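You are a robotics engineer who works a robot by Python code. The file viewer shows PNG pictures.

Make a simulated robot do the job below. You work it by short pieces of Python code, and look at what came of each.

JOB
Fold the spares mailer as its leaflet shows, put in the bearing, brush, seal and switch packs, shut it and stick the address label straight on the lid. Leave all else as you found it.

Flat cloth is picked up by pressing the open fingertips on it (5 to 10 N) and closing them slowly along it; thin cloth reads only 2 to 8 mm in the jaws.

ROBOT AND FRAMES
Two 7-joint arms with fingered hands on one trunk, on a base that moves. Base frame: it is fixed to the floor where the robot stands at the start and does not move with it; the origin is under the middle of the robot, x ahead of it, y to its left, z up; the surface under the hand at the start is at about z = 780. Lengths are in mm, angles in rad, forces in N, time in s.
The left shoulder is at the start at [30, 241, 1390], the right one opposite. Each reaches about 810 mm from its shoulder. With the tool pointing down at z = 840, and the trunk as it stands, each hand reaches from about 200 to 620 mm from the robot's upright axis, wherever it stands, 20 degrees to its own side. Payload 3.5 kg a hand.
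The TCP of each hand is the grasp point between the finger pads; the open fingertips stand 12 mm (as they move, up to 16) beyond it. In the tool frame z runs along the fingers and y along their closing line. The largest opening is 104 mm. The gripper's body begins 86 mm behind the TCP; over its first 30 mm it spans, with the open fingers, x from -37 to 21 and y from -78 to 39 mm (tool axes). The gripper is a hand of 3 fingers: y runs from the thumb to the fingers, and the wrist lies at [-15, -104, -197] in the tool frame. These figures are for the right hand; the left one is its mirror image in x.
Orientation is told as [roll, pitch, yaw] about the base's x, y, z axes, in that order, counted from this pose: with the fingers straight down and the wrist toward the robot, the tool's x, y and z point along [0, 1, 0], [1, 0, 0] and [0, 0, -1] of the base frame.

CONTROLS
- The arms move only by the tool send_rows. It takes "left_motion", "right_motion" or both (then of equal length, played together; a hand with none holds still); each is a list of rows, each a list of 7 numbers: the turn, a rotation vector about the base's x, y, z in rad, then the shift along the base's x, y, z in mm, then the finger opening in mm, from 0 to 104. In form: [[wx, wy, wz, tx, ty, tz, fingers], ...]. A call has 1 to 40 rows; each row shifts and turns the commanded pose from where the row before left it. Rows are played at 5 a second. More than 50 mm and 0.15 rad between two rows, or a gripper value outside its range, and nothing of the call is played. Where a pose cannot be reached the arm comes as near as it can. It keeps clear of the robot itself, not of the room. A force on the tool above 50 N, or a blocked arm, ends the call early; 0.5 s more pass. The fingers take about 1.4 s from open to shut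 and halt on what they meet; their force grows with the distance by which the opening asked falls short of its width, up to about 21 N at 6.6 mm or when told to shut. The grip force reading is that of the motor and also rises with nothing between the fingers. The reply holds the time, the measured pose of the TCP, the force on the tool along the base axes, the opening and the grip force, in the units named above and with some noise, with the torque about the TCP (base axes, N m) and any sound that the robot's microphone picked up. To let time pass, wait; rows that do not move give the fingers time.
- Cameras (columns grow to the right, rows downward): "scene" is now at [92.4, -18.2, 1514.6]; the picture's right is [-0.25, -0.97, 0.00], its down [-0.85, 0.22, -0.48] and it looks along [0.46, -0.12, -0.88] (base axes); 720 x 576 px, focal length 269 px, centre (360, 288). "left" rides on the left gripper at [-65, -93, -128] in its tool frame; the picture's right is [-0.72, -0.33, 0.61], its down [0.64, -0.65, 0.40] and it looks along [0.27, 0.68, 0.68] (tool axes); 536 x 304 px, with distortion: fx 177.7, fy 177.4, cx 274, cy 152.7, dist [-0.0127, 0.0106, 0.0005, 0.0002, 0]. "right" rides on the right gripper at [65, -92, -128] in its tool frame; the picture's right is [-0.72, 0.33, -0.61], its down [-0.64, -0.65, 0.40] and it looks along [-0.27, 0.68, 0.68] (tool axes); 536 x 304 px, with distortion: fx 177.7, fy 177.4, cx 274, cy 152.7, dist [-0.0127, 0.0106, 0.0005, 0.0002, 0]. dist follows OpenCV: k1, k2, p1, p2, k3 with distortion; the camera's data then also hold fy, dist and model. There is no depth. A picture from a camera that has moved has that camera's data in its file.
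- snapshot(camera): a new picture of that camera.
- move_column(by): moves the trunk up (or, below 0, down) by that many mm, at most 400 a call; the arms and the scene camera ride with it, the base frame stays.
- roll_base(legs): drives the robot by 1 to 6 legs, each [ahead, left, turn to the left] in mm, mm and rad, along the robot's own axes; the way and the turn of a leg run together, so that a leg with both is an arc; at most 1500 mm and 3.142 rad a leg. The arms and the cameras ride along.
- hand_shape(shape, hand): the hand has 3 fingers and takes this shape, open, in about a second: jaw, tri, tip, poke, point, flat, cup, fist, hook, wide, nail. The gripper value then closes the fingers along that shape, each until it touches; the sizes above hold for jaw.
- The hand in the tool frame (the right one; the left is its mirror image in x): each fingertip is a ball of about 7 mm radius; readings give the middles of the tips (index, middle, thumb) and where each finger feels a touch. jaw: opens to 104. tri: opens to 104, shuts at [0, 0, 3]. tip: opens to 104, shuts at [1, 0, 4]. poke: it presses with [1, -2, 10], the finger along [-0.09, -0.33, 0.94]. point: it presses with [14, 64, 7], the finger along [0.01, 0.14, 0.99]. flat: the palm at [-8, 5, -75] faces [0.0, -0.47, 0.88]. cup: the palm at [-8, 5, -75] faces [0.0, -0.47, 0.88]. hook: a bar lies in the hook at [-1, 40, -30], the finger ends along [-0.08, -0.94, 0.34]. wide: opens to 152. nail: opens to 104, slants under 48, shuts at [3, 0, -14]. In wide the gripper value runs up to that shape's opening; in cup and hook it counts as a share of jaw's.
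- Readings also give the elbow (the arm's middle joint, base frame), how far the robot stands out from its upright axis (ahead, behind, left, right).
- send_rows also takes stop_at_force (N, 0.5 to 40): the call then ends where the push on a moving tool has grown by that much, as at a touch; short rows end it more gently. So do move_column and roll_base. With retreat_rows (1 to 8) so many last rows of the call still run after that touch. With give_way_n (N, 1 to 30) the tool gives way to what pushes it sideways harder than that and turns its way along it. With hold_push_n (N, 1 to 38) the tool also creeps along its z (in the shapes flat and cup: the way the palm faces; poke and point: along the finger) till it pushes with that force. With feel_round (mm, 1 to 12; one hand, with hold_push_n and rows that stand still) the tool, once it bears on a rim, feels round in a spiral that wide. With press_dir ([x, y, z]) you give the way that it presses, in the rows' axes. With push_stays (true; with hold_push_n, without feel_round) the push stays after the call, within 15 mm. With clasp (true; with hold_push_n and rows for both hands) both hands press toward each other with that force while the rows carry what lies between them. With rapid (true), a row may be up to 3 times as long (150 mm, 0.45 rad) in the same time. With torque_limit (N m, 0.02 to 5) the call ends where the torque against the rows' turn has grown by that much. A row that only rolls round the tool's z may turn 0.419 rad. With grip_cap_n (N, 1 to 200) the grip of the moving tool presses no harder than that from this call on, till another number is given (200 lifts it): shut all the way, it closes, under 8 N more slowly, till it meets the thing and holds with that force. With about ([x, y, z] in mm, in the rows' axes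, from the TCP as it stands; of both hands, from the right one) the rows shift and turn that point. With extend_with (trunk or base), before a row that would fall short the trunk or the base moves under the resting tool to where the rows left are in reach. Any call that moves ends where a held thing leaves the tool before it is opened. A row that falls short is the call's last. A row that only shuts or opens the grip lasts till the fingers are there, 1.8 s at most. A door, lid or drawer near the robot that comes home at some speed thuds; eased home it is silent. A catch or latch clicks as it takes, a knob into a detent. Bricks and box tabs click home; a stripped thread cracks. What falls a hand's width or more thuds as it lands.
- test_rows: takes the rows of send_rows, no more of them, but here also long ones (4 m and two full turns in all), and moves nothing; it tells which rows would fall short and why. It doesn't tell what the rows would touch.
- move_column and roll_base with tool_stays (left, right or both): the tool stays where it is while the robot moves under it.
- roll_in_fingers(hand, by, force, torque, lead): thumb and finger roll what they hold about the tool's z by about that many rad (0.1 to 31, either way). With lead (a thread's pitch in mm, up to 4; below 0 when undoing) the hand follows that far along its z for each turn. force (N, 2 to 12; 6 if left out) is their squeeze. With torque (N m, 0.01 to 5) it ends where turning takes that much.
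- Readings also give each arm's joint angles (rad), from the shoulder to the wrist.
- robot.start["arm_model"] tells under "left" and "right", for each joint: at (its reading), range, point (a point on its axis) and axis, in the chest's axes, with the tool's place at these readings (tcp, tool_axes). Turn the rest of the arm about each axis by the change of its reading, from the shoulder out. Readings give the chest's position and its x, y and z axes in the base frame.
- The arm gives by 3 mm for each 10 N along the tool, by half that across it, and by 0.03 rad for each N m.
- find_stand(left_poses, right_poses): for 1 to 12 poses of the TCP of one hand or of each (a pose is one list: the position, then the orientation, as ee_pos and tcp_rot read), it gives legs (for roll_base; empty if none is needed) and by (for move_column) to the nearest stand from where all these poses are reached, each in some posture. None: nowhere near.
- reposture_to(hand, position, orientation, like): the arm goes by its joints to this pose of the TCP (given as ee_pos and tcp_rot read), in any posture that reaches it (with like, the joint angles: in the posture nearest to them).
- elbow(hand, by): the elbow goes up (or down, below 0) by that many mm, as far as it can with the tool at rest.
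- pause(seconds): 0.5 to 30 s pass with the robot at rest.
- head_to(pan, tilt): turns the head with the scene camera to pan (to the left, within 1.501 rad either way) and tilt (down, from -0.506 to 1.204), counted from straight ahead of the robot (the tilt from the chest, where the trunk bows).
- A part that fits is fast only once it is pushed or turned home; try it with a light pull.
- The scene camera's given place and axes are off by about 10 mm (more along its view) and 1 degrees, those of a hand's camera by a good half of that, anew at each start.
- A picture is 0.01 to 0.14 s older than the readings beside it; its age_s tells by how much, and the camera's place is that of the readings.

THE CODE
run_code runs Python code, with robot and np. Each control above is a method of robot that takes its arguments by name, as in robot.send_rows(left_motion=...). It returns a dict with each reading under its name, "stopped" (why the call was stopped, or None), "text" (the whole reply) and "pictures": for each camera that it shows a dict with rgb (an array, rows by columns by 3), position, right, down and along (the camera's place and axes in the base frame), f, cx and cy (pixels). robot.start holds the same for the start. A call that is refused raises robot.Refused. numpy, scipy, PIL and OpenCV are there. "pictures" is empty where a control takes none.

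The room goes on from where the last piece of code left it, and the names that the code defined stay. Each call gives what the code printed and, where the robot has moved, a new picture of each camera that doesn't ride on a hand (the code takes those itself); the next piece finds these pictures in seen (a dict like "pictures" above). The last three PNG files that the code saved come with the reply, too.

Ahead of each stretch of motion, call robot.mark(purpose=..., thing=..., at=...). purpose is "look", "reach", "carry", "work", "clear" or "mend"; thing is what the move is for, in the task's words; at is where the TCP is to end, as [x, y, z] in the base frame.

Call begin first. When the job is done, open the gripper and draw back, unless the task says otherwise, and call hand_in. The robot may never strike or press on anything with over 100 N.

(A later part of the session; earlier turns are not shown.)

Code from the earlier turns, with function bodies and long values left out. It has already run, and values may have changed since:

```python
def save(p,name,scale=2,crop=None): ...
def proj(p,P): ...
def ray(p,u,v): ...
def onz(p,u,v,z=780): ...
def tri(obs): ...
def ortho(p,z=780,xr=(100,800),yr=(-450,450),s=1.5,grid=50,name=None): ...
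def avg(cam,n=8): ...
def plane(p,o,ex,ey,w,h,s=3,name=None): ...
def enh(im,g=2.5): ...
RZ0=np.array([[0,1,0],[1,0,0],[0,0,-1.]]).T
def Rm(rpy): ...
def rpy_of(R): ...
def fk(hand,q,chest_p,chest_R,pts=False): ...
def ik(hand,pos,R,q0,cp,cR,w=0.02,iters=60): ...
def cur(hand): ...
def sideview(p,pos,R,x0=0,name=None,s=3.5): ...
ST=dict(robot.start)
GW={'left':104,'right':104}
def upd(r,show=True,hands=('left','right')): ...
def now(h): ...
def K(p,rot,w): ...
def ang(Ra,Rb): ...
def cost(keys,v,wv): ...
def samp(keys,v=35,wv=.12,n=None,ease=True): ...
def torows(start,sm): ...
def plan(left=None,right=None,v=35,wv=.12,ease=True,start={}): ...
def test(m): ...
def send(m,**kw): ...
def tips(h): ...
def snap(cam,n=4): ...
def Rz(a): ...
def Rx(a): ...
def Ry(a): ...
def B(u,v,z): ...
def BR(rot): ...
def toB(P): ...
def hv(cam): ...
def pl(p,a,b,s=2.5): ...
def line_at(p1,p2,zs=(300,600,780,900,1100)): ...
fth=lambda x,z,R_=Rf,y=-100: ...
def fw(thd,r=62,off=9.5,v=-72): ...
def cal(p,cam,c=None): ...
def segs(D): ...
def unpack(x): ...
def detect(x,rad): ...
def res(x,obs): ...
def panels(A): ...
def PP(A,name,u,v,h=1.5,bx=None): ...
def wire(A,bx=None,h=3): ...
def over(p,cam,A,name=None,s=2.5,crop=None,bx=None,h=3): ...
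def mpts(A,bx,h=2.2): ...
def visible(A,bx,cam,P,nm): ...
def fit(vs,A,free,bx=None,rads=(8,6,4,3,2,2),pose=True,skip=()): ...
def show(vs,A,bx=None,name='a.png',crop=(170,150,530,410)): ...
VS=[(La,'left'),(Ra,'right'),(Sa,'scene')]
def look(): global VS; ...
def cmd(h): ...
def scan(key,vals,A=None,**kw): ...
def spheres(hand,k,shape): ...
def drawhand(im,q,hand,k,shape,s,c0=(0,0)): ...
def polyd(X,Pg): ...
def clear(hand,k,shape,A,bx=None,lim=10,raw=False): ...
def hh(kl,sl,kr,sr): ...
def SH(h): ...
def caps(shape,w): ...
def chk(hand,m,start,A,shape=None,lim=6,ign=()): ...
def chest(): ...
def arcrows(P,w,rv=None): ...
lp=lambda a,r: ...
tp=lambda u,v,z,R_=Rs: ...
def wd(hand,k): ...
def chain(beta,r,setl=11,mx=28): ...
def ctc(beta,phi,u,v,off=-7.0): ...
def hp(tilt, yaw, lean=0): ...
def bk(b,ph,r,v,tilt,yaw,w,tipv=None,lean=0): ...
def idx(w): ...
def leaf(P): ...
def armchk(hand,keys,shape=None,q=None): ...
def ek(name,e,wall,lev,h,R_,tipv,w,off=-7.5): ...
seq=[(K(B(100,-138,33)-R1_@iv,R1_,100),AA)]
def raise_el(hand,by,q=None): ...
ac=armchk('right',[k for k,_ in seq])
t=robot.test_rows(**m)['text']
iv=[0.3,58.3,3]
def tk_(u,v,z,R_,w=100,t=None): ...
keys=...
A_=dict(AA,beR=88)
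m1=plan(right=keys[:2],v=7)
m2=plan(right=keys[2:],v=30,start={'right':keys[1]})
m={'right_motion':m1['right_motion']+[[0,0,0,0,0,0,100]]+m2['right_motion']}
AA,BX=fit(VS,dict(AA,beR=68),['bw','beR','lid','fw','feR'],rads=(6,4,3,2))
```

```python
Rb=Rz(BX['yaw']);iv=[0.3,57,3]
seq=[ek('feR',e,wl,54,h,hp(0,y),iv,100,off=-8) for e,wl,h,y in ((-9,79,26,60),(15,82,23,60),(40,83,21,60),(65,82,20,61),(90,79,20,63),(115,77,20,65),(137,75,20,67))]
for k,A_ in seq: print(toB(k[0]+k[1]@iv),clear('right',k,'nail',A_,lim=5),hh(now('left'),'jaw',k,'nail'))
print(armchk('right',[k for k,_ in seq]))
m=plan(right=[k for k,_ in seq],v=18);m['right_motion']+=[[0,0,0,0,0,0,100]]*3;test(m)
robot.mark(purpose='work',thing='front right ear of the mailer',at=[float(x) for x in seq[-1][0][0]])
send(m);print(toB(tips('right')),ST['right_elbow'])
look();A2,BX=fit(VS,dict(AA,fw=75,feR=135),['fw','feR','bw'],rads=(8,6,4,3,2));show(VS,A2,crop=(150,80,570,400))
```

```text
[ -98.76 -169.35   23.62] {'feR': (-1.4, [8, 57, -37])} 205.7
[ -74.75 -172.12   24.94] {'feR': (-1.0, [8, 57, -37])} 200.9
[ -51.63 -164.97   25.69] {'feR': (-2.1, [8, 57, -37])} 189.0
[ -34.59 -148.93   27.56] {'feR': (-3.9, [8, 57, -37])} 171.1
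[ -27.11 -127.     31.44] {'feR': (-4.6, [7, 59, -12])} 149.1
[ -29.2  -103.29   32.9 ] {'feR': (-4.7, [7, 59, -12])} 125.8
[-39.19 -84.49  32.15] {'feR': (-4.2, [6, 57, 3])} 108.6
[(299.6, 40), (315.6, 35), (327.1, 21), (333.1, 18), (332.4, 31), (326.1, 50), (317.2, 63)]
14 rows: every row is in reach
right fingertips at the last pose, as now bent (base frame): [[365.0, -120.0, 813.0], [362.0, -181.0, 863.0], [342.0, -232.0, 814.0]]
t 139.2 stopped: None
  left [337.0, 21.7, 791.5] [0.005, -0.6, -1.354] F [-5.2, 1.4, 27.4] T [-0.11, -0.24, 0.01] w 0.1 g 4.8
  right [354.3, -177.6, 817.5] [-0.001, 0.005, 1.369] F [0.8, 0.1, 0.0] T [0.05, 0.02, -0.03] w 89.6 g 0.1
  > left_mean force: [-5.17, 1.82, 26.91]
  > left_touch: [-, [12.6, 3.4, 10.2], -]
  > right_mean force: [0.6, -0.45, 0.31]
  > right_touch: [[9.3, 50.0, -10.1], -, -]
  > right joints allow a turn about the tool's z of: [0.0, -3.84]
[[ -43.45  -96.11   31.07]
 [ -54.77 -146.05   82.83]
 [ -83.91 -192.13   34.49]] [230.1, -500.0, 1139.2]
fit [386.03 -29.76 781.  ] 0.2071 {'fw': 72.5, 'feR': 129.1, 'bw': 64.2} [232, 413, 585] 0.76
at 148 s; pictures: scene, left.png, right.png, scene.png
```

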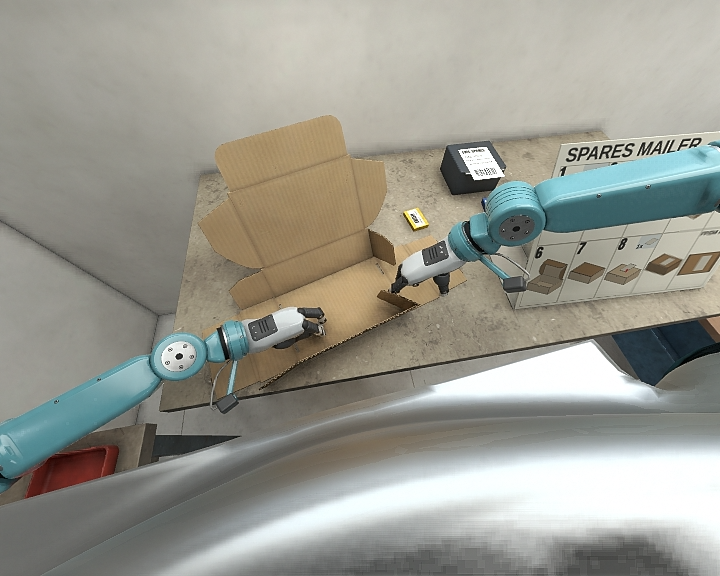

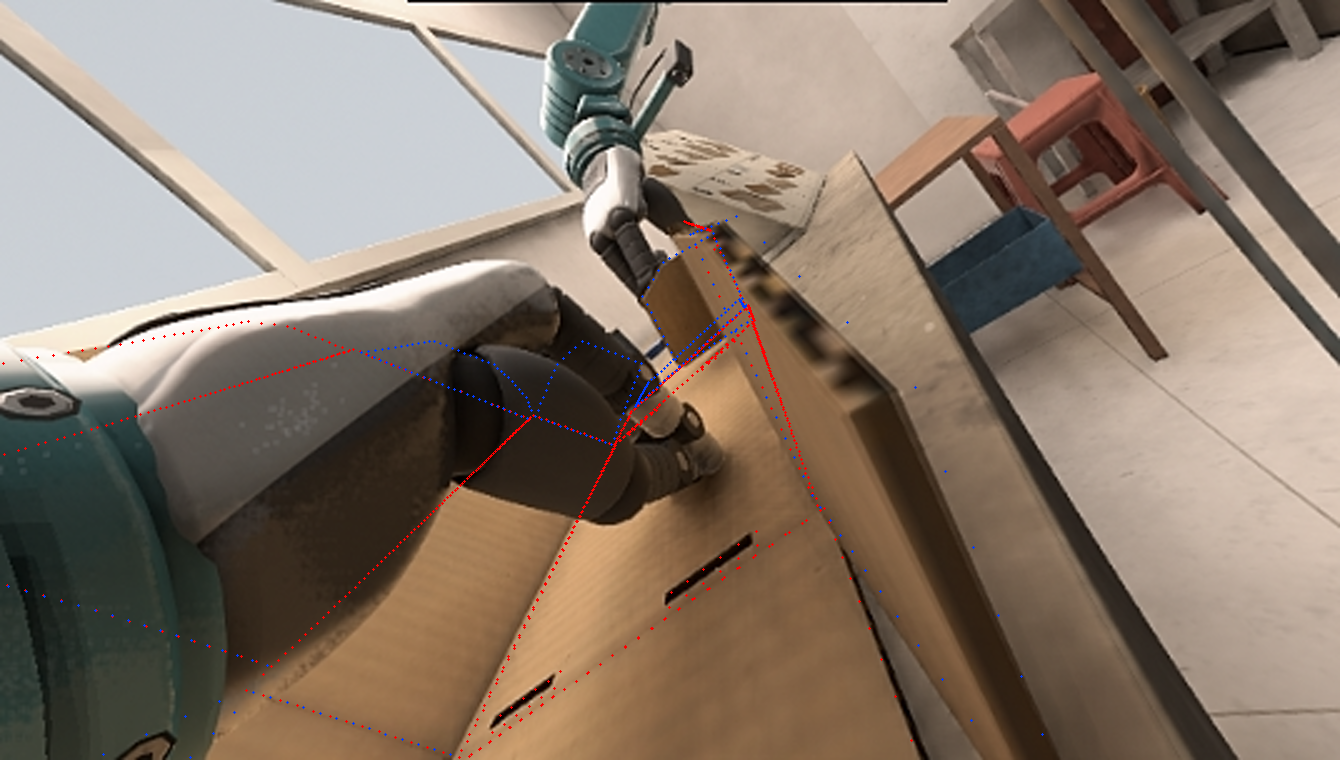

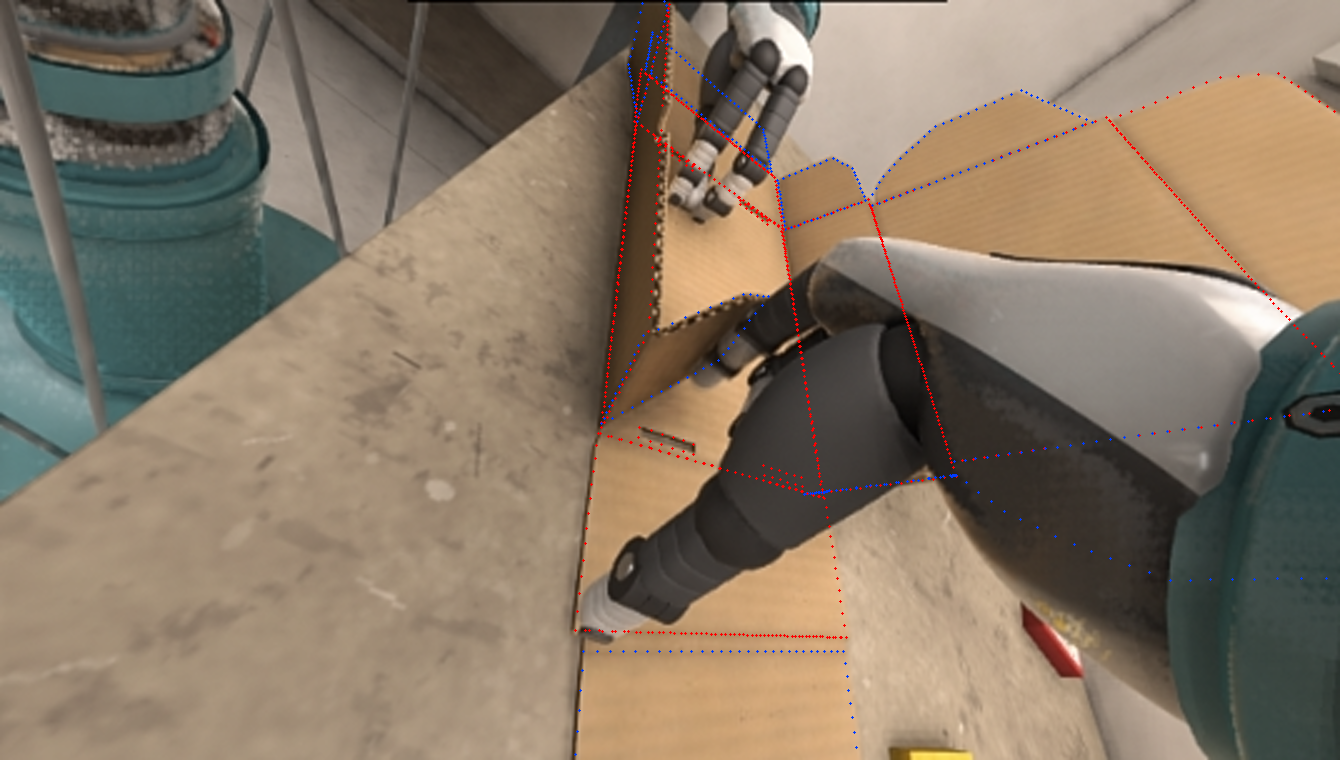

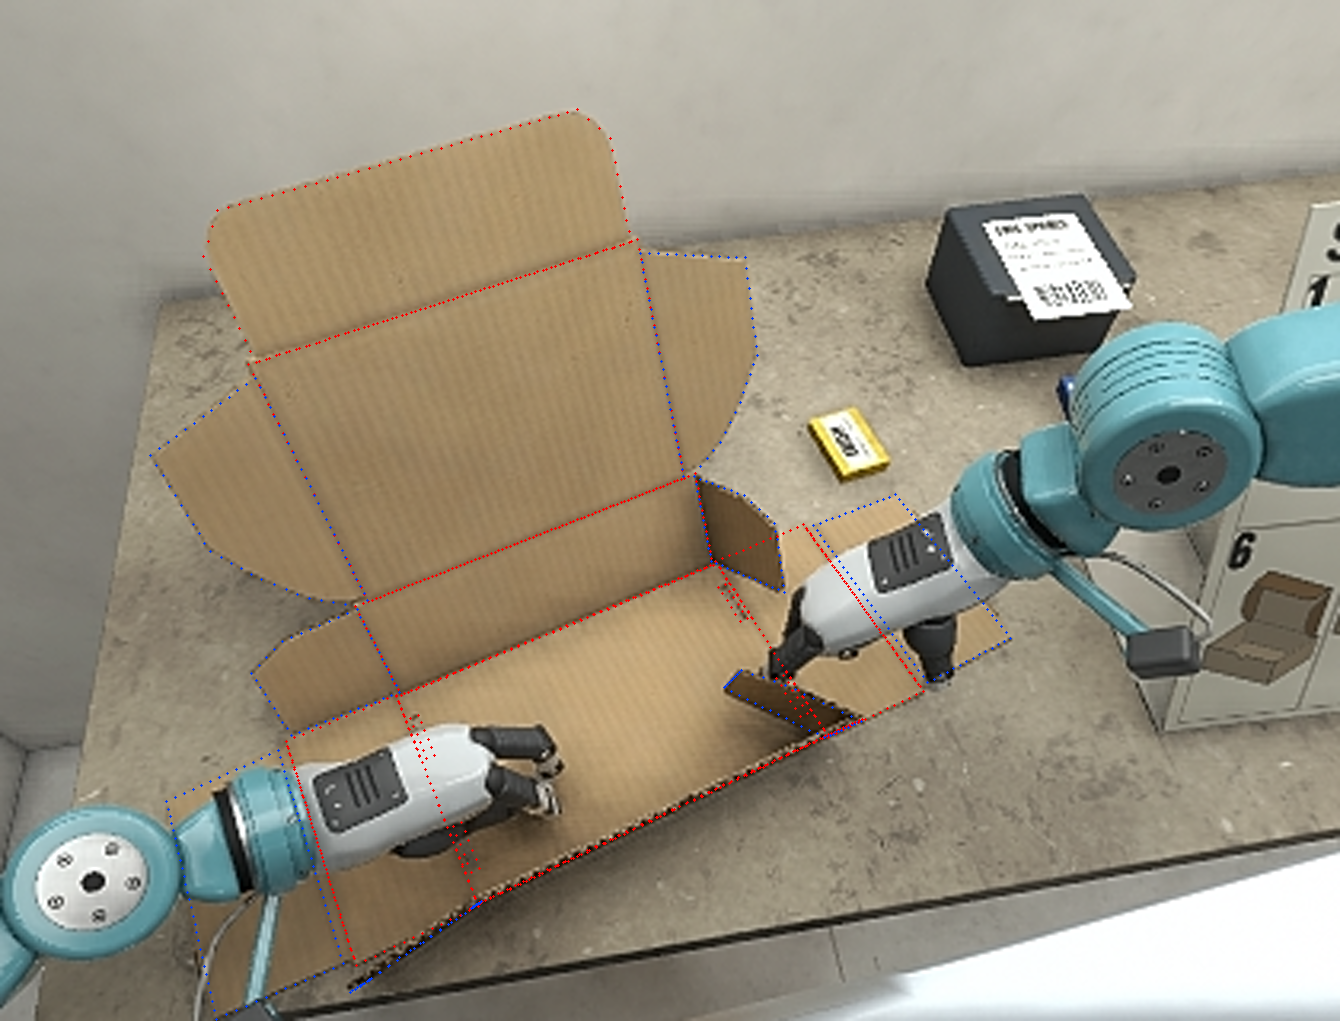

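```python
Rb=Rz(BX['yaw']);cr=now('right')
n_=Rb@np.array([-np.cos(np.radians(45)),np.sin(np.radians(45)),0])
k1=K(cr[0]+n_*7,cr[1],100)
iv=[0.3,48,4]
keys=[ek('feR',110,76,54,24,hp(0,62),iv,100,off=-8)[0],ek('feR',80,78,54,34,hp(0,56),iv,100,off=-8)[0],tk_(-25,-155,75,hp(0,48)),tk_(-25,-140,108,hp(0,36))]
A_=dict(AA,feR=72,fw=77)
for k in keys[2:]: print(clear('right',k,'nail',A_,lim=8))
print(armchk('right',keys))
m={'right_motion':plan(right=[k1],v=4)['right_motion']+[[0,0,0,0,0,0,100]]*3+plan(right=keys,v=28,start={'right':k1})['right_motion']};test(m)
robot.mark(purpose='work',thing='front right ear of the mailer',at=[float(x) for x in keys[-1][0]])
send(m)
robot.mark(purpose='reach',thing='front wall of the mailer, to hold and move it',at=[float(x) for x in B(-76,-45,50)])
upd(robot.hand_shape(shape='jaw',hand='right'),hands=('right',));GW['right']=104
look();AA,BX=fit(VS,dict(AA,fw=76,feR=72),['fw','feR','bw'],rads=(8,6,4,3,2));show(VS[1:],AA,crop=(150,80,570,400))
```

```text
{'feR': (-1.9, [6, 57, 3])}
{}
[(318.2, 58), (308.6, 48), (291.5, 61), (244.4, 114)]
11 rows: every row is in reach
right fingertips at the last pose, as now bent (base frame): [[391.0, -169.0, 887.0], [362.0, -215.0, 938.0], [319.0, -248.0, 889.0]]
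t 153.1 stopped: None
  left [337.1, 21.7, 791.5] [0.005, -0.6, -1.354] F [-4.0, 3.1, 26.4] T [-0.15, -0.26, 0.0] w 0.1 g 5.5
  right [358.9, -204.7, 892.4] [0.0, 0.001, 0.837] F [-0.4, -0.6, 0.9] T [0.0, 0.0, -0.03] w 93.4 g 0.0
  > left_touch: [-, [13.4, 2.5, 9.7], -]
  > right joints allow a turn about the tool's z of: [0.0, -3.84]
t 154.4 stopped: None
  right [358.9, -204.8, 892.3] [0.002, -0.001, 0.838] F [0.8, 0.1, 0.7] T [0.01, -0.01, 0.04] w 95.7 g 0.1
  > left_touch: [-, [12.4, 3.0, 10.1], -]
fit [385.95 -29.56 781.  ] 0.2073 {'fw': 72.0, 'feR': 77.5, 'bw': 63.8} [250, 382, 628] 0.56
at 163 s; pictures: scene, right.png, scene.png
```

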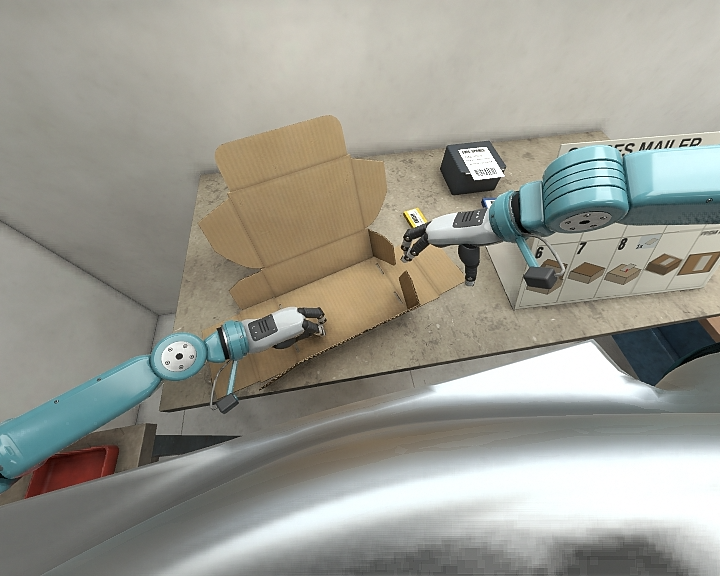

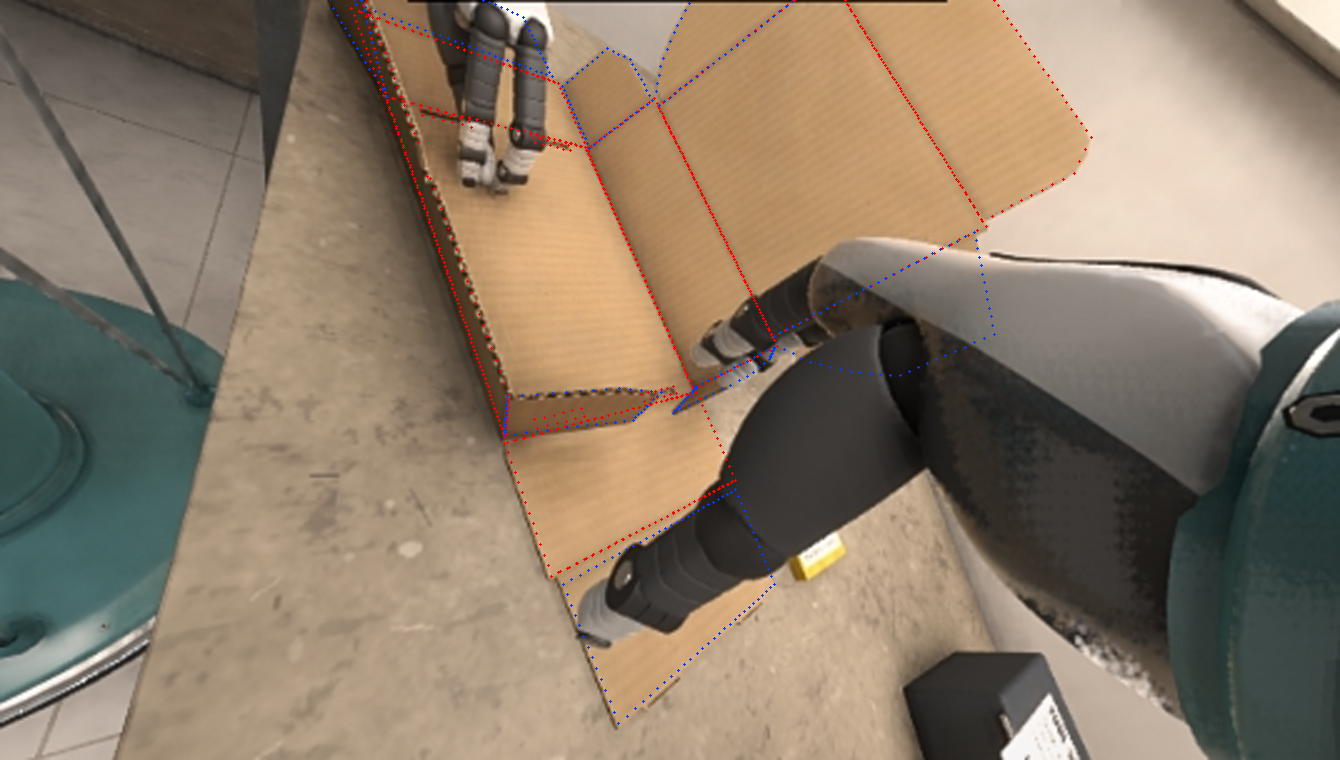

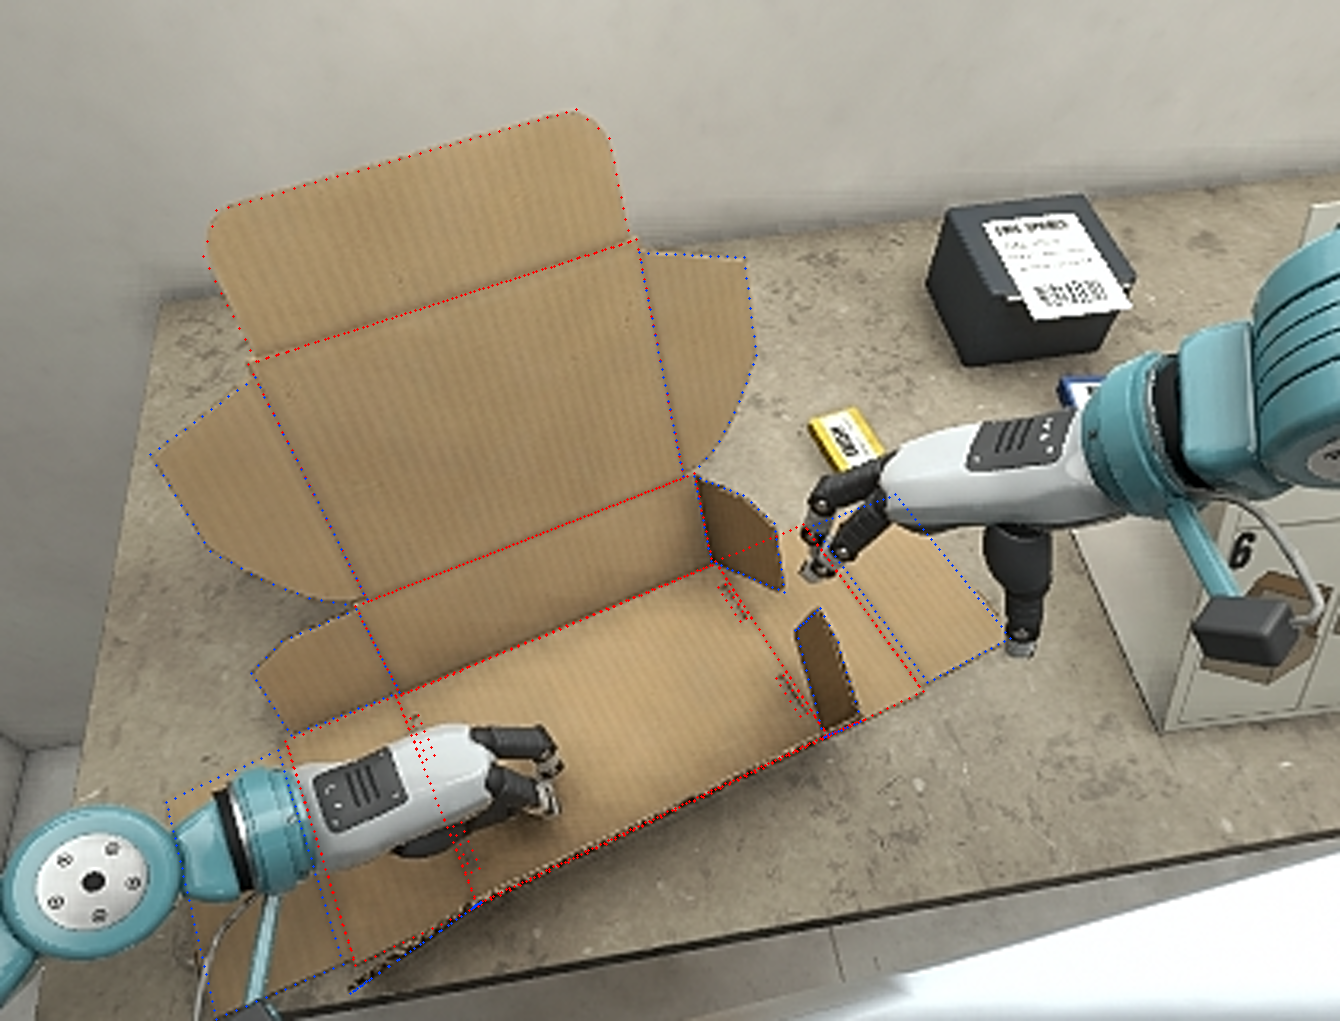

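```python
Rb=Rz(BX['yaw']);Rp=hp(0,0)
keys=[K(B(-78,-95,108),hp(0,14),75),K(B(-87,-48,100),Rp,56),K(B(-86,-45,54),Rp,56)]
kc=K(B(-77,-45,52),Rp,0)
for k in keys+[kc]: print(clear('right',k,'jaw',AA,lim=8),hh(now('left'),'jaw',k,'jaw'))
BT=dict(c=np.array([402,56,781.]),yaw=-.02)
kt=K(BT['c']+Rz(BT['yaw'])@[-77,-45,53],Rz(BT['yaw'])@RZ0,0)
test(plan(right=keys+[kc],v=30));test(plan(right=keys+[kc,kt],v=30))
```

```text
{} 114.0
{} 80.7
{} 67.0
{'fw': (-10.7, [2, -22, -17])} 67.2
11 rows: right hand would fall short: row 1, 2, 3, 4, 5, 6 (row 1: joint 4 at its end (1 is at the shoulder); short by 4.0 mm and 0.017 rad; the last pose is in reach with the trunk moved by 50.0 mm; with extend_with the robot looks for a place from which the rows are in reach)
right fingertips at the last pose, as now bent (base frame): [[374.0, -73.0, 829.0], [379.0, -89.0, 828.0], [261.0, -101.0, 831.0]]
15 rows: right hand would fall short: row 1, 2, 3, 4, 5, 6 (row 1: joint 4 at its end (1 is at the shoulder); short by 3.0 mm and 0.017 rad; the last pose is in reach with the trunk moved by 100.0 mm; with extend_with the robot looks for a place from which the rows are in reach)
right fingertips at the last pose, as now bent (base frame): [[380.0, 17.0, 830.0], [382.0, 0.0, 829.0], [264.0, 14.0, 832.0]]
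at 166 s; pictures: scene
```

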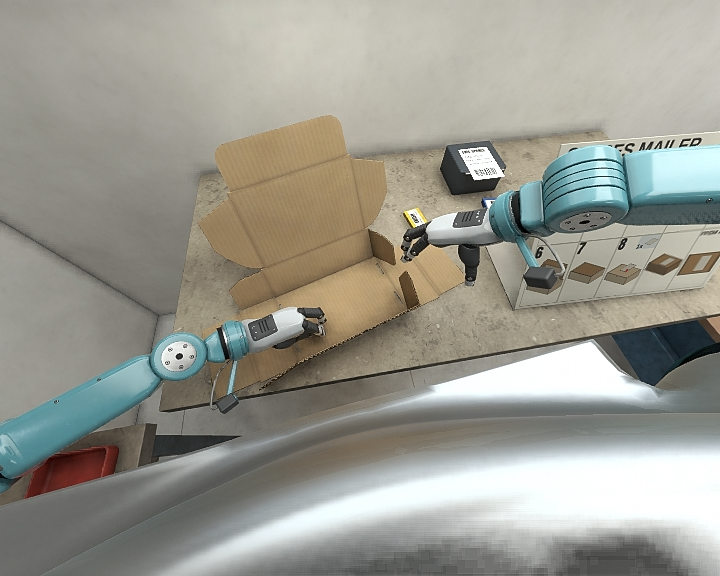

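```python
upd(robot.move_column(by=110,tool_stays='both'));print(ST['chest position'],ST['right_elbow'],ST['left_elbow'])
m=plan(right=keys,v=30);t=robot.test_rows(**plan(right=keys+[kc,kt],v=30))['text'];print(t)
if 'short' not in t:
    send(m)
    look();AA,BX=fit(VS,AA,['fw','feR','bw'],rads=(6,4,3,2));show(VS[1:2],AA);print(toB(tips('right')),ST['right_elbow'])
```

```text
t 170.4 stopped: None
  left [337.4, 21.5, 791.5] [-0.001, -0.604, -1.355] F [-7.7, 4.0, 29.6] T [-0.12, -0.28, -0.02] w 0.1 g 5.4
  right [357.9, -204.0, 891.8] [0.002, -0.001, 0.838] F [-0.3, 0.5, 0.4] T [0.02, 0.01, 0.01] w 96.7 g 0.0
  > left_touch: [-, [13.4, 2.8, 9.9], -]
[24.7, 0.5, 1280.2] [186.7, -501.9, 1229.7] [118.6, 380.5, 1018.8]
every row is in reach
right fingertips at the last pose, as now bent (base frame): [[383.0, 17.0, 832.0], [384.0, 0.0, 831.0], [267.0, 14.0, 833.0]]
t 173.5 stopped: None
  left [337.4, 21.4, 791.5] [0.001, -0.604, -1.355] F [-7.0, 3.9, 29.1] T [-0.12, -0.26, -0.02] w 0.1 g 5.4
  right [311.4, -92.9, 835.8] [-0.003, 0.0, 0.207] F [-0.7, -0.4, -0.5] T [-0.01, -0.02, -0.01] w 60.2 g 8.5
  > left_touch: [-, [13.1, 2.8, 10.2], -]
  > right joints allow a turn about the tool's z of: [0.873, -1.396]
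fit [385.19 -29.46 781.  ] 0.2038 {'fw': 72.5, 'feR': 78.5, 'bw': 63.2} [257, 250, 585] 0.66
[[ -43.72  -41.37   51.08]
 [ -50.56  -58.3    50.43]
 [-121.3   -47.52   52.3 ]] [224.5, -401.1, 1097.0]
at 174 s; pictures: scene, right.png
```

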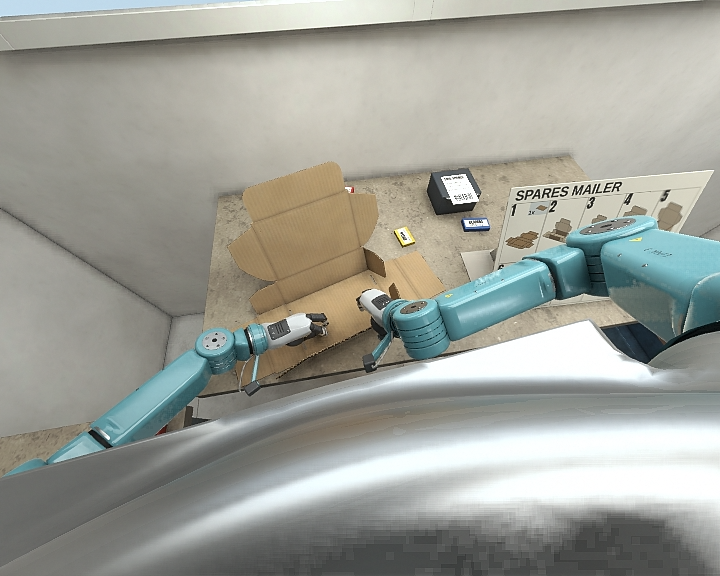

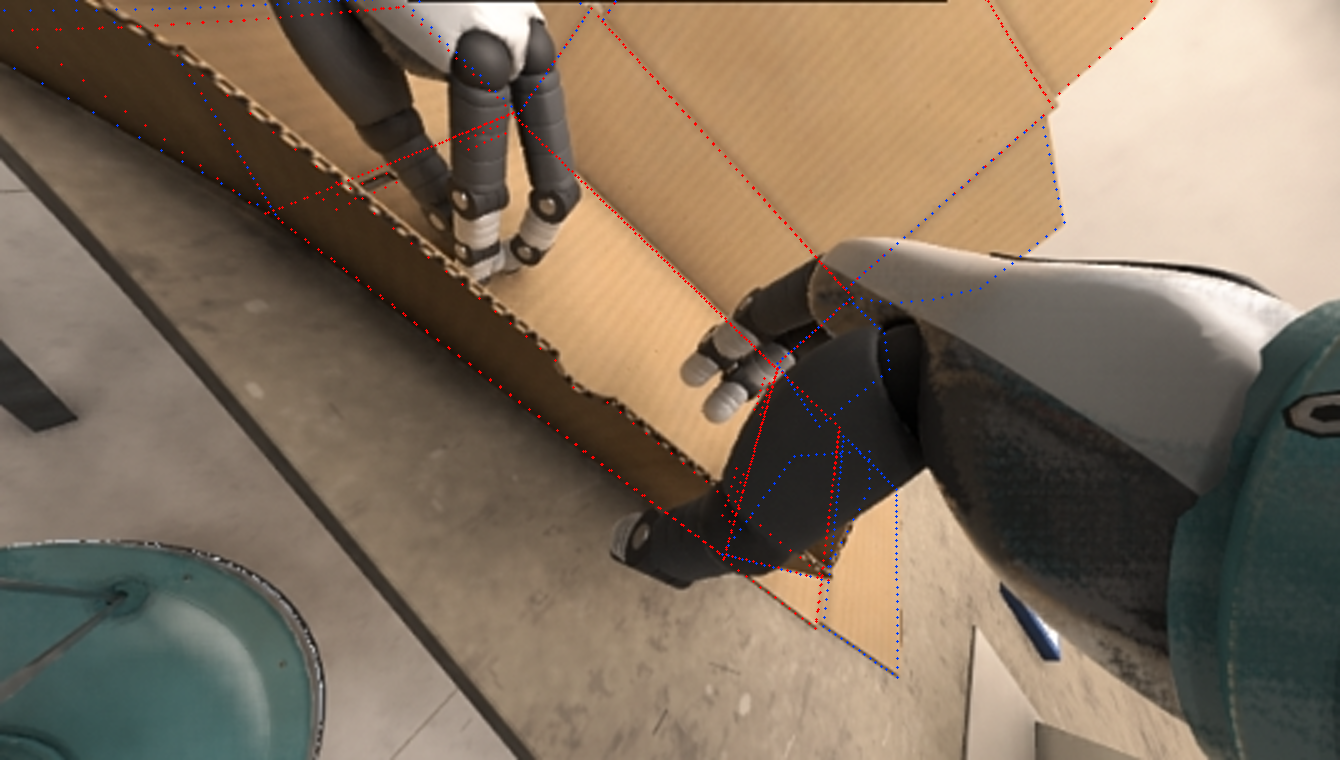

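```python
import inspect
print(BX, AA)
print(now('left'), now('right'))
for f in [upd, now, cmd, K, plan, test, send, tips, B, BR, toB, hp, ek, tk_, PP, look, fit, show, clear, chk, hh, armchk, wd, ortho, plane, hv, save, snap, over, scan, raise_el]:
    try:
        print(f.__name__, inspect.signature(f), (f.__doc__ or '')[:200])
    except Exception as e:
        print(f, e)
print(kc, kt, BT)
VS=look()
show(VS,AA)
```

```text
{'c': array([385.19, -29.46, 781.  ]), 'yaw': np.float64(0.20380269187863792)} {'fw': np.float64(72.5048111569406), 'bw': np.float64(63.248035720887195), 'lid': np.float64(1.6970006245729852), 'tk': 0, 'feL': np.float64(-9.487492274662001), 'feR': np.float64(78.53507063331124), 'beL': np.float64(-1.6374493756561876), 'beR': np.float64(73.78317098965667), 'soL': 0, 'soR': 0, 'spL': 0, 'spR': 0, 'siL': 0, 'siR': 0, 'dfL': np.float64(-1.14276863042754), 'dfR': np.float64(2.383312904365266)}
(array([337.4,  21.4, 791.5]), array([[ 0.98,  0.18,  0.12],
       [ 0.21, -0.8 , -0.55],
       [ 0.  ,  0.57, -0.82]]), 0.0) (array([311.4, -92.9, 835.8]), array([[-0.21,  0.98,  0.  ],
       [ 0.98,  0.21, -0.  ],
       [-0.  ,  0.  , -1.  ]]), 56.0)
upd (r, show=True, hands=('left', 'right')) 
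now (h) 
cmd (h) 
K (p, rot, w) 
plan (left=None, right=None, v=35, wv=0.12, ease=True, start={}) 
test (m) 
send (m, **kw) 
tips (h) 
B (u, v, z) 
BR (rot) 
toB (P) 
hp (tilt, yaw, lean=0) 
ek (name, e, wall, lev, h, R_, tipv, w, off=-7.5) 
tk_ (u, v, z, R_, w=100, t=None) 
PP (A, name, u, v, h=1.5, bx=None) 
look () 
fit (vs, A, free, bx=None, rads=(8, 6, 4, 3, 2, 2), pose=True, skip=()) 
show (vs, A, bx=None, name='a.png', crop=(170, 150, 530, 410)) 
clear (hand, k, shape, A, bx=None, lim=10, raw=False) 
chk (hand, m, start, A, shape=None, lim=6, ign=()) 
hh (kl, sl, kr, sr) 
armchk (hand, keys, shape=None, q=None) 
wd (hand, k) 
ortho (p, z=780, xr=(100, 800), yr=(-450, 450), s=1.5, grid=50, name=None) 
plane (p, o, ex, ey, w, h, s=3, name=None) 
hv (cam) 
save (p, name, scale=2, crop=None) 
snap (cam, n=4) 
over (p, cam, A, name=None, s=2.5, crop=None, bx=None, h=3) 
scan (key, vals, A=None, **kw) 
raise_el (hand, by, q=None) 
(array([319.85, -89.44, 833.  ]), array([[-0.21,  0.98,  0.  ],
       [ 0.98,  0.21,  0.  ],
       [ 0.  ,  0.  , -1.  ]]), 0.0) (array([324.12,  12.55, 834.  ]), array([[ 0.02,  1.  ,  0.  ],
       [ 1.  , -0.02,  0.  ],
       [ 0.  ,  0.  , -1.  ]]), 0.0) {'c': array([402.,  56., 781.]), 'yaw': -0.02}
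at 174 s; pictures: left.png, right.png, scene.png
```

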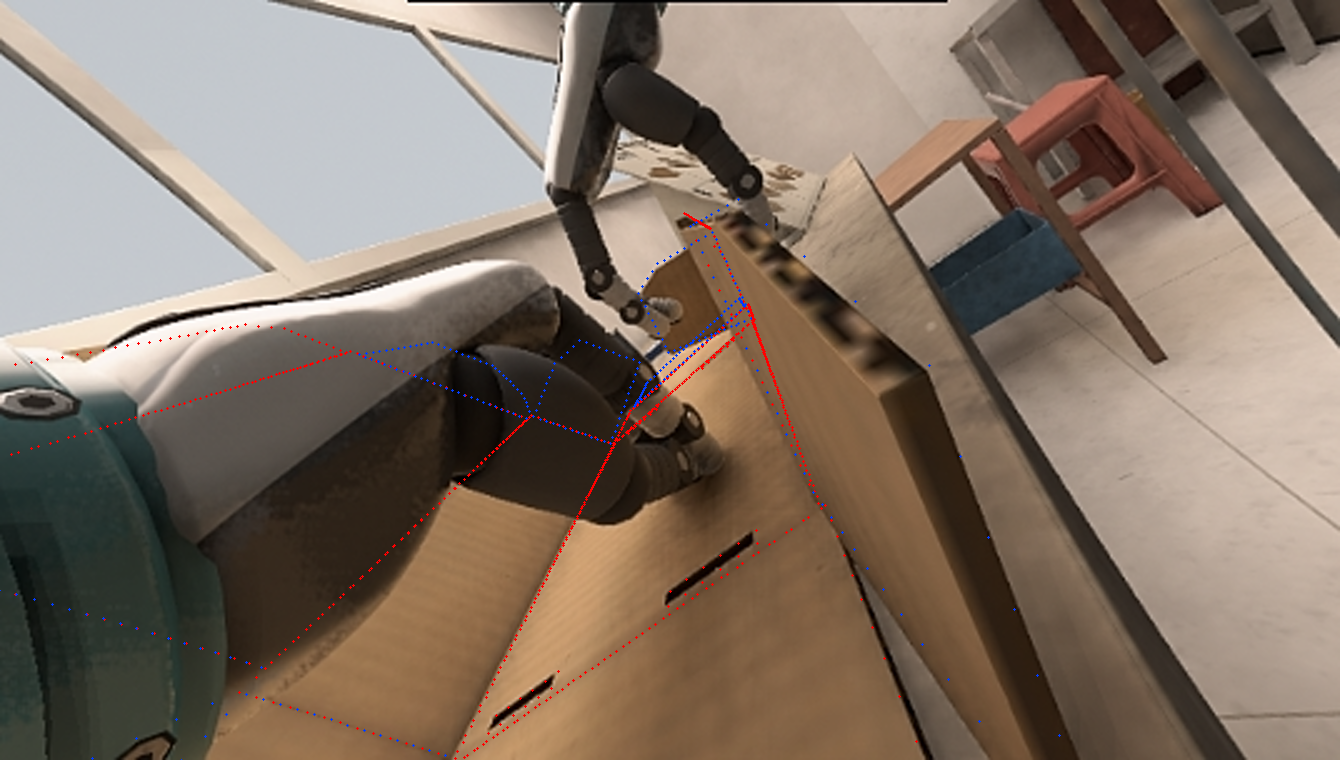

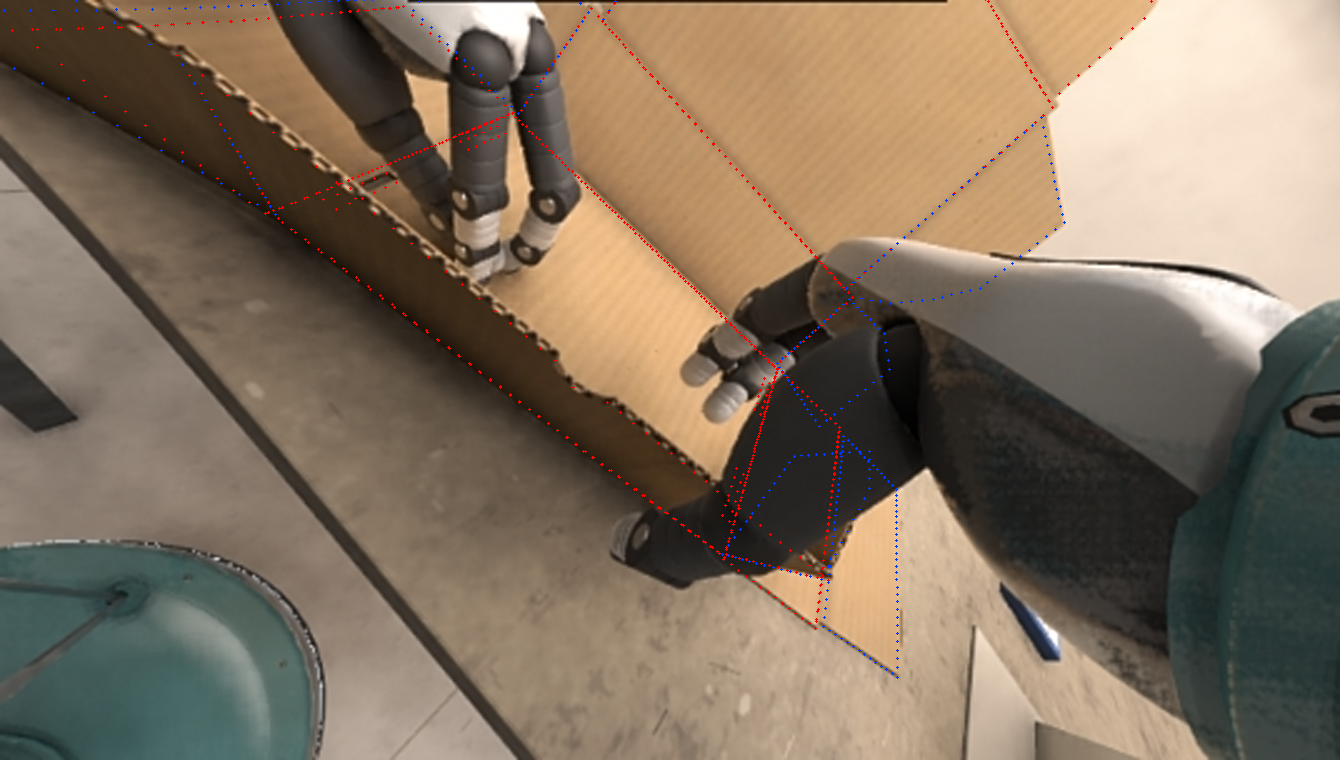

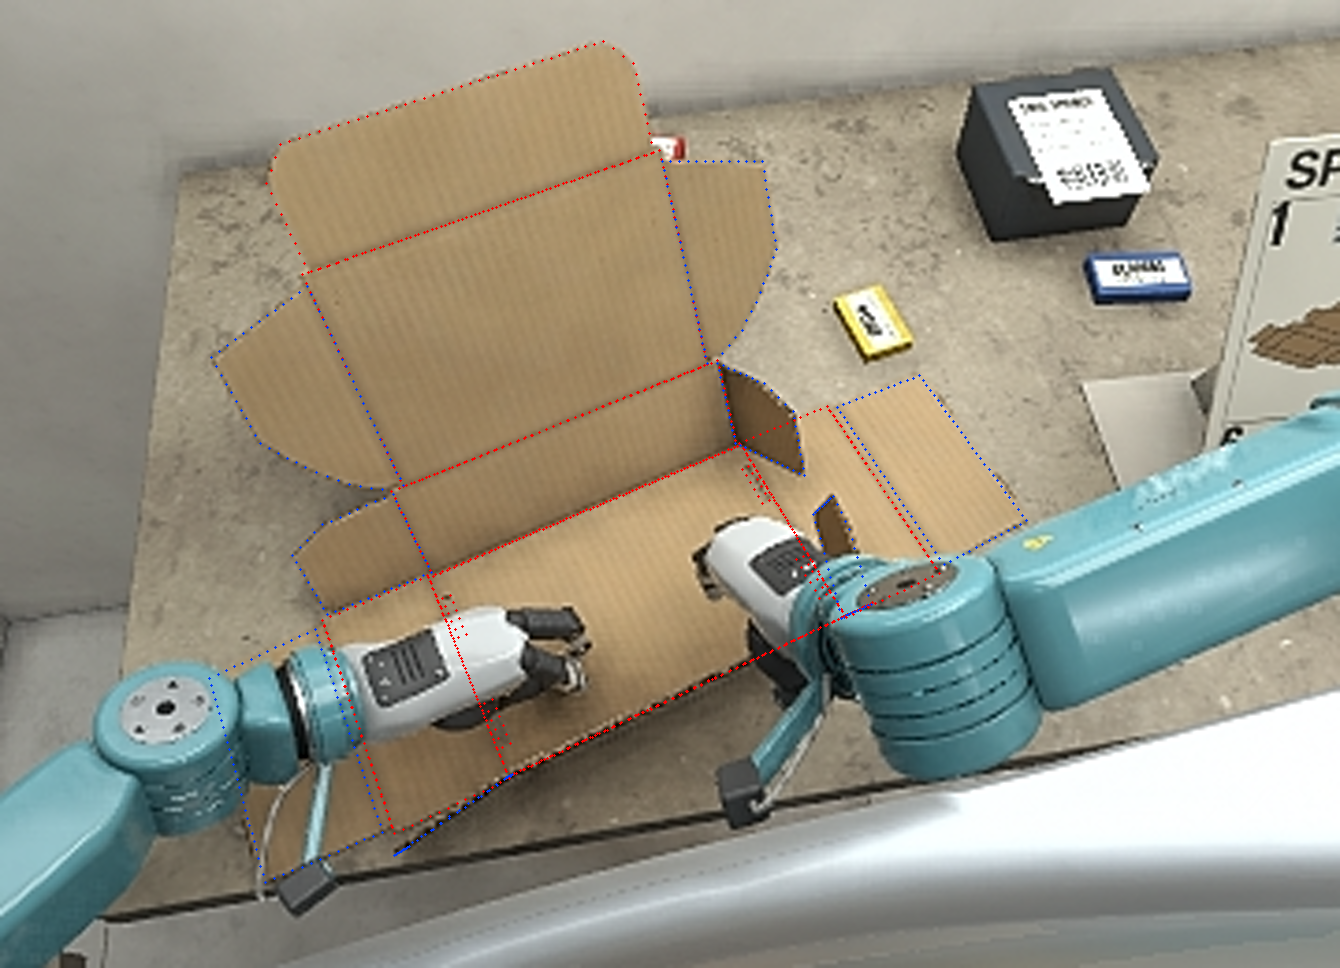

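```python
print(SH('left'))
for w in (0,30,56,104):
    print(w,[(a.round().tolist(),b.round().tolist(),r) for a,b,r in caps('jaw',w)])
```

```text
jaw
0 [([6.0, 7.0, 4.0], [7.0, 17.0, -7.0], 7), ([7.0, 17.0, -7.0], [8.0, 32.0, -29.0], 7.5), ([8.0, 32.0, -29.0], [9.0, 33.0, -72.0], 9), ([0.0, -8.0, 3.0], [2.0, -22.0, -17.0], 8), ([2.0, -22.0, -17.0], [5.0, -26.0, -50.0], 10), ([5.0, -26.0, -55.0], [6.0, -22.0, -78.0], 16), ([-11.0, 7.0, 4.0], [-12.0, 22.0, -4.0], 7), ([-12.0, 22.0, -4.0], [-13.0, 42.0, -30.0], 7.5), ([-13.0, 42.0, -30.0], [-13.0, 38.0, -76.0], 9), ([8.0, 30.0, -76.0], [0.0, -35.0, -118.0], 15), ([-15.0, 32.0, -80.0], [-22.0, -35.0, -118.0], 15), ([-13.0, -30.0, -113.0], [-15.0, -55.0, -132.0], 23), ([-15.0, -58.0, -136.0], [-15.0, -80.0, -165.0], 30), ([-15.0, -104.0, -197.0], [-15.0, -104.0, -198.0], 48), ([8.0, -72.0, -150.0], [66.0, -104.0, -138.0], 6), ([68.0, -104.0, -138.0], [71.0, -110.0, -141.0], 18)]
30 [([6.0, 22.0, 4.0], [7.0, 30.0, -8.0], 7), ([7.0, 30.0, -8.0], [8.0, 40.0, -31.0], 7.5), ([8.0, 40.0, -31.0], [9.0, 33.0, -72.0], 9), ([0.0, -23.0, 3.0], [2.0, -31.0, -18.0], 8), ([2.0, -31.0, -18.0], [5.0, -29.0, -51.0], 10), ([5.0, -28.0, -56.0], [6.0, -22.0, -78.0], 16), ([-11.0, 22.0, 4.0], [-12.0, 34.0, -6.0], 7), ([-12.0, 34.0, -6.0], [-13.0, 48.0, -33.0], 7.5), ([-13.0, 48.0, -33.0], [-13.0, 38.0, -76.0], 9), ([8.0, 30.0, -76.0], [0.0, -35.0, -118.0], 15), ([-15.0, 32.0, -80.0], [-22.0, -35.0, -118.0], 15), ([-13.0, -30.0, -113.0], [-15.0, -55.0, -132.0], 23), ([-15.0, -58.0, -136.0], [-15.0, -80.0, -165.0], 30), ([-15.0, -104.0, -197.0], [-15.0, -104.0, -198.0], 48), ([8.0, -72.0, -150.0], [66.0, -104.0, -138.0], 6), ([68.0, -104.0, -138.0], [71.0, -110.0, -141.0], 18)]
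56 [([6.0, 35.0, 3.0], [7.0, 41.0, -10.0], 7), ([7.0, 41.0, -10.0], [8.0, 46.0, -33.0], 7.5), ([8.0, 46.0, -33.0], [9.0, 33.0, -72.0], 9), ([0.0, -36.0, 2.0], [2.0, -39.0, -20.0], 8), ([2.0, -39.0, -20.0], [5.0, -32.0, -52.0], 10), ([5.0, -30.0, -58.0], [6.0, -22.0, -78.0], 16), ([-11.0, 35.0, 4.0], [-12.0, 45.0, -8.0], 7), ([-12.0, 45.0, -8.0], [-13.0, 54.0, -35.0], 7.5), ([-13.0, 54.0, -35.0], [-13.0, 38.0, -76.0], 9), ([8.0, 30.0, -76.0], [0.0, -35.0, -118.0], 15), ([-15.0, 32.0, -80.0], [-22.0, -35.0, -118.0], 15), ([-13.0, -30.0, -113.0], [-15.0, -55.0, -132.0], 23), ([-15.0, -58.0, -136.0], [-15.0, -80.0, -165.0], 30), ([-15.0, -104.0, -197.0], [-15.0, -104.0, -198.0], 48), ([8.0, -72.0, -150.0], [66.0, -104.0, -138.0], 6), ([68.0, -104.0, -138.0], [71.0, -110.0, -141.0], 18)]
104 [([6.0, 59.0, 3.0], [7.0, 61.0, -12.0], 7), ([7.0, 61.0, -12.0], [8.0, 58.0, -37.0], 7.5), ([8.0, 58.0, -37.0], [9.0, 33.0, -72.0], 9), ([0.0, -60.0, 2.0], [2.0, -54.0, -22.0], 8), ([2.0, -54.0, -22.0], [5.0, -38.0, -54.0], 10), ([5.0, -34.0, -60.0], [6.0, -22.0, -78.0], 16), ([-11.0, 59.0, 4.0], [-12.0, 64.0, -11.0], 7), ([-12.0, 64.0, -11.0], [-13.0, 64.0, -40.0], 7.5), ([-13.0, 64.0, -40.0], [-13.0, 38.0, -76.0], 9), ([8.0, 30.0, -76.0], [0.0, -35.0, -118.0], 15), ([-15.0, 32.0, -80.0], [-22.0, -35.0, -118.0], 15), ([-13.0, -30.0, -113.0], [-15.0, -55.0, -132.0], 23), ([-15.0, -58.0, -136.0], [-15.0, -80.0, -165.0], 30), ([-15.0, -104.0, -197.0], [-15.0, -104.0, -198.0], 48), ([8.0, -72.0, -150.0], [66.0, -104.0, -138.0], 6), ([68.0, -104.0, -138.0], [71.0, -110.0, -141.0], 18)]
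at 174 s; pictures: none, as the robot has not moved
```

```python
def desc(k):
    R_=Rb.T@k[1];return (toB(k[0]).round(1).tolist(),np.degrees(rpy_of(R_)).round(0).tolist(),k[2])
for nm_ in ['seq','seqA','seqB','stages','keys','rkeys','lkeys','bk']:
    x_=globals()[nm_];print(nm_,type(x_),len(x_))
    for it in x_:
        try:
            if isinstance(it[0],tuple): print('  ',desc(it[0]),{k:round(float(v)) for k,v in it[1].items() if k in('fw','bw','feR','beR')})
            else: print('  ',desc(it))
        except Exception as e: print('  ',str(it)[:200])
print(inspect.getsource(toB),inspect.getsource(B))
```

```text
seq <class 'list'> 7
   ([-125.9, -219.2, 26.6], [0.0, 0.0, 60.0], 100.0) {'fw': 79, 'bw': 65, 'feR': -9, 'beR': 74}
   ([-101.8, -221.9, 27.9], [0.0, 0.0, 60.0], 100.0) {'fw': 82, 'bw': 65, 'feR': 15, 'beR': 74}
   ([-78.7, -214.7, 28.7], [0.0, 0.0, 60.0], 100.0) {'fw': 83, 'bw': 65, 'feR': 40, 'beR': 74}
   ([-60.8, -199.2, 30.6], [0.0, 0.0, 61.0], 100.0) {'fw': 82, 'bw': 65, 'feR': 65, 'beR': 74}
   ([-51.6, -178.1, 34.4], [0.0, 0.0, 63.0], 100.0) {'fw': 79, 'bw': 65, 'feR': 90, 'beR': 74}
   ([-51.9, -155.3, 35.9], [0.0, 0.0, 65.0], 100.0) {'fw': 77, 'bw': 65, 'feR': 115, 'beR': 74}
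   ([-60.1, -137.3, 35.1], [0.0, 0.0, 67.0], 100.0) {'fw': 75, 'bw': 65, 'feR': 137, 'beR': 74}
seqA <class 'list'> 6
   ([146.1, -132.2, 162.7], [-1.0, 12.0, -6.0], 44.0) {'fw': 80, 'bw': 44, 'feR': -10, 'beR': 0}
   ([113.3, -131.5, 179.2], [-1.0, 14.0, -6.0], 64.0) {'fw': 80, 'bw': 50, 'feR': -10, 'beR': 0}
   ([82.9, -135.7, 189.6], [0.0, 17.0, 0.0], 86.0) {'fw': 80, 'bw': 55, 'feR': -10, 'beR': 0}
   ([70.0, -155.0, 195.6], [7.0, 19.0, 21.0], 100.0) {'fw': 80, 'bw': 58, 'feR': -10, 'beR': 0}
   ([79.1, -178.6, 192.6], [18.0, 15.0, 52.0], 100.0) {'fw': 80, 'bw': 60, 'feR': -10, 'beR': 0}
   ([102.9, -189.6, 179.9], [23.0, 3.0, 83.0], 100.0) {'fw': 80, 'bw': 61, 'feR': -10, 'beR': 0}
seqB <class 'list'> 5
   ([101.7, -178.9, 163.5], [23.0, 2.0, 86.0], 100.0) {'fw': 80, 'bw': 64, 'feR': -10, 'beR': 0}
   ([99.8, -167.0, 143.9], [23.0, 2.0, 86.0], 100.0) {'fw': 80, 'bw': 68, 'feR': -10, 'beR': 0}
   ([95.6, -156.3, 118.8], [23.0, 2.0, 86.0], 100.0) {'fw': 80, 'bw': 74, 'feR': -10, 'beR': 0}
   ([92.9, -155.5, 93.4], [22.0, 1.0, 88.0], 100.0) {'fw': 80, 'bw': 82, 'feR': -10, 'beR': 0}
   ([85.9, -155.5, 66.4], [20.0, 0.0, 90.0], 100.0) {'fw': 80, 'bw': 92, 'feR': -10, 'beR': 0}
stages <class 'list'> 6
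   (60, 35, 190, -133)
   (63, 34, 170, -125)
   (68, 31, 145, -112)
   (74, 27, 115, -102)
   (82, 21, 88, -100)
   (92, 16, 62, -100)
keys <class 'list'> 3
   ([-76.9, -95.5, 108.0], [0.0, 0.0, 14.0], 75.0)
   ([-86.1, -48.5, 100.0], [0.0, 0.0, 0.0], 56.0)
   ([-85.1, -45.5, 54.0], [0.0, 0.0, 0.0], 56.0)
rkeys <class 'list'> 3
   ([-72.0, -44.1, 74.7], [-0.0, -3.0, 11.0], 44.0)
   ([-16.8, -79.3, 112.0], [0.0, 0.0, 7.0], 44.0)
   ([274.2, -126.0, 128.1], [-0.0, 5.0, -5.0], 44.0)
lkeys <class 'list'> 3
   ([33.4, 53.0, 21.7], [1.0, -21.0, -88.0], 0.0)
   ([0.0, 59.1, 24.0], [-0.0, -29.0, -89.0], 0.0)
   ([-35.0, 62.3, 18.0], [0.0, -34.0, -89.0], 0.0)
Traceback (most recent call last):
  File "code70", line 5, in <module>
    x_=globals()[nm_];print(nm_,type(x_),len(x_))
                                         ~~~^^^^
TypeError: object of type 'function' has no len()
at 174 s; pictures: none, as the robot has not moved
```

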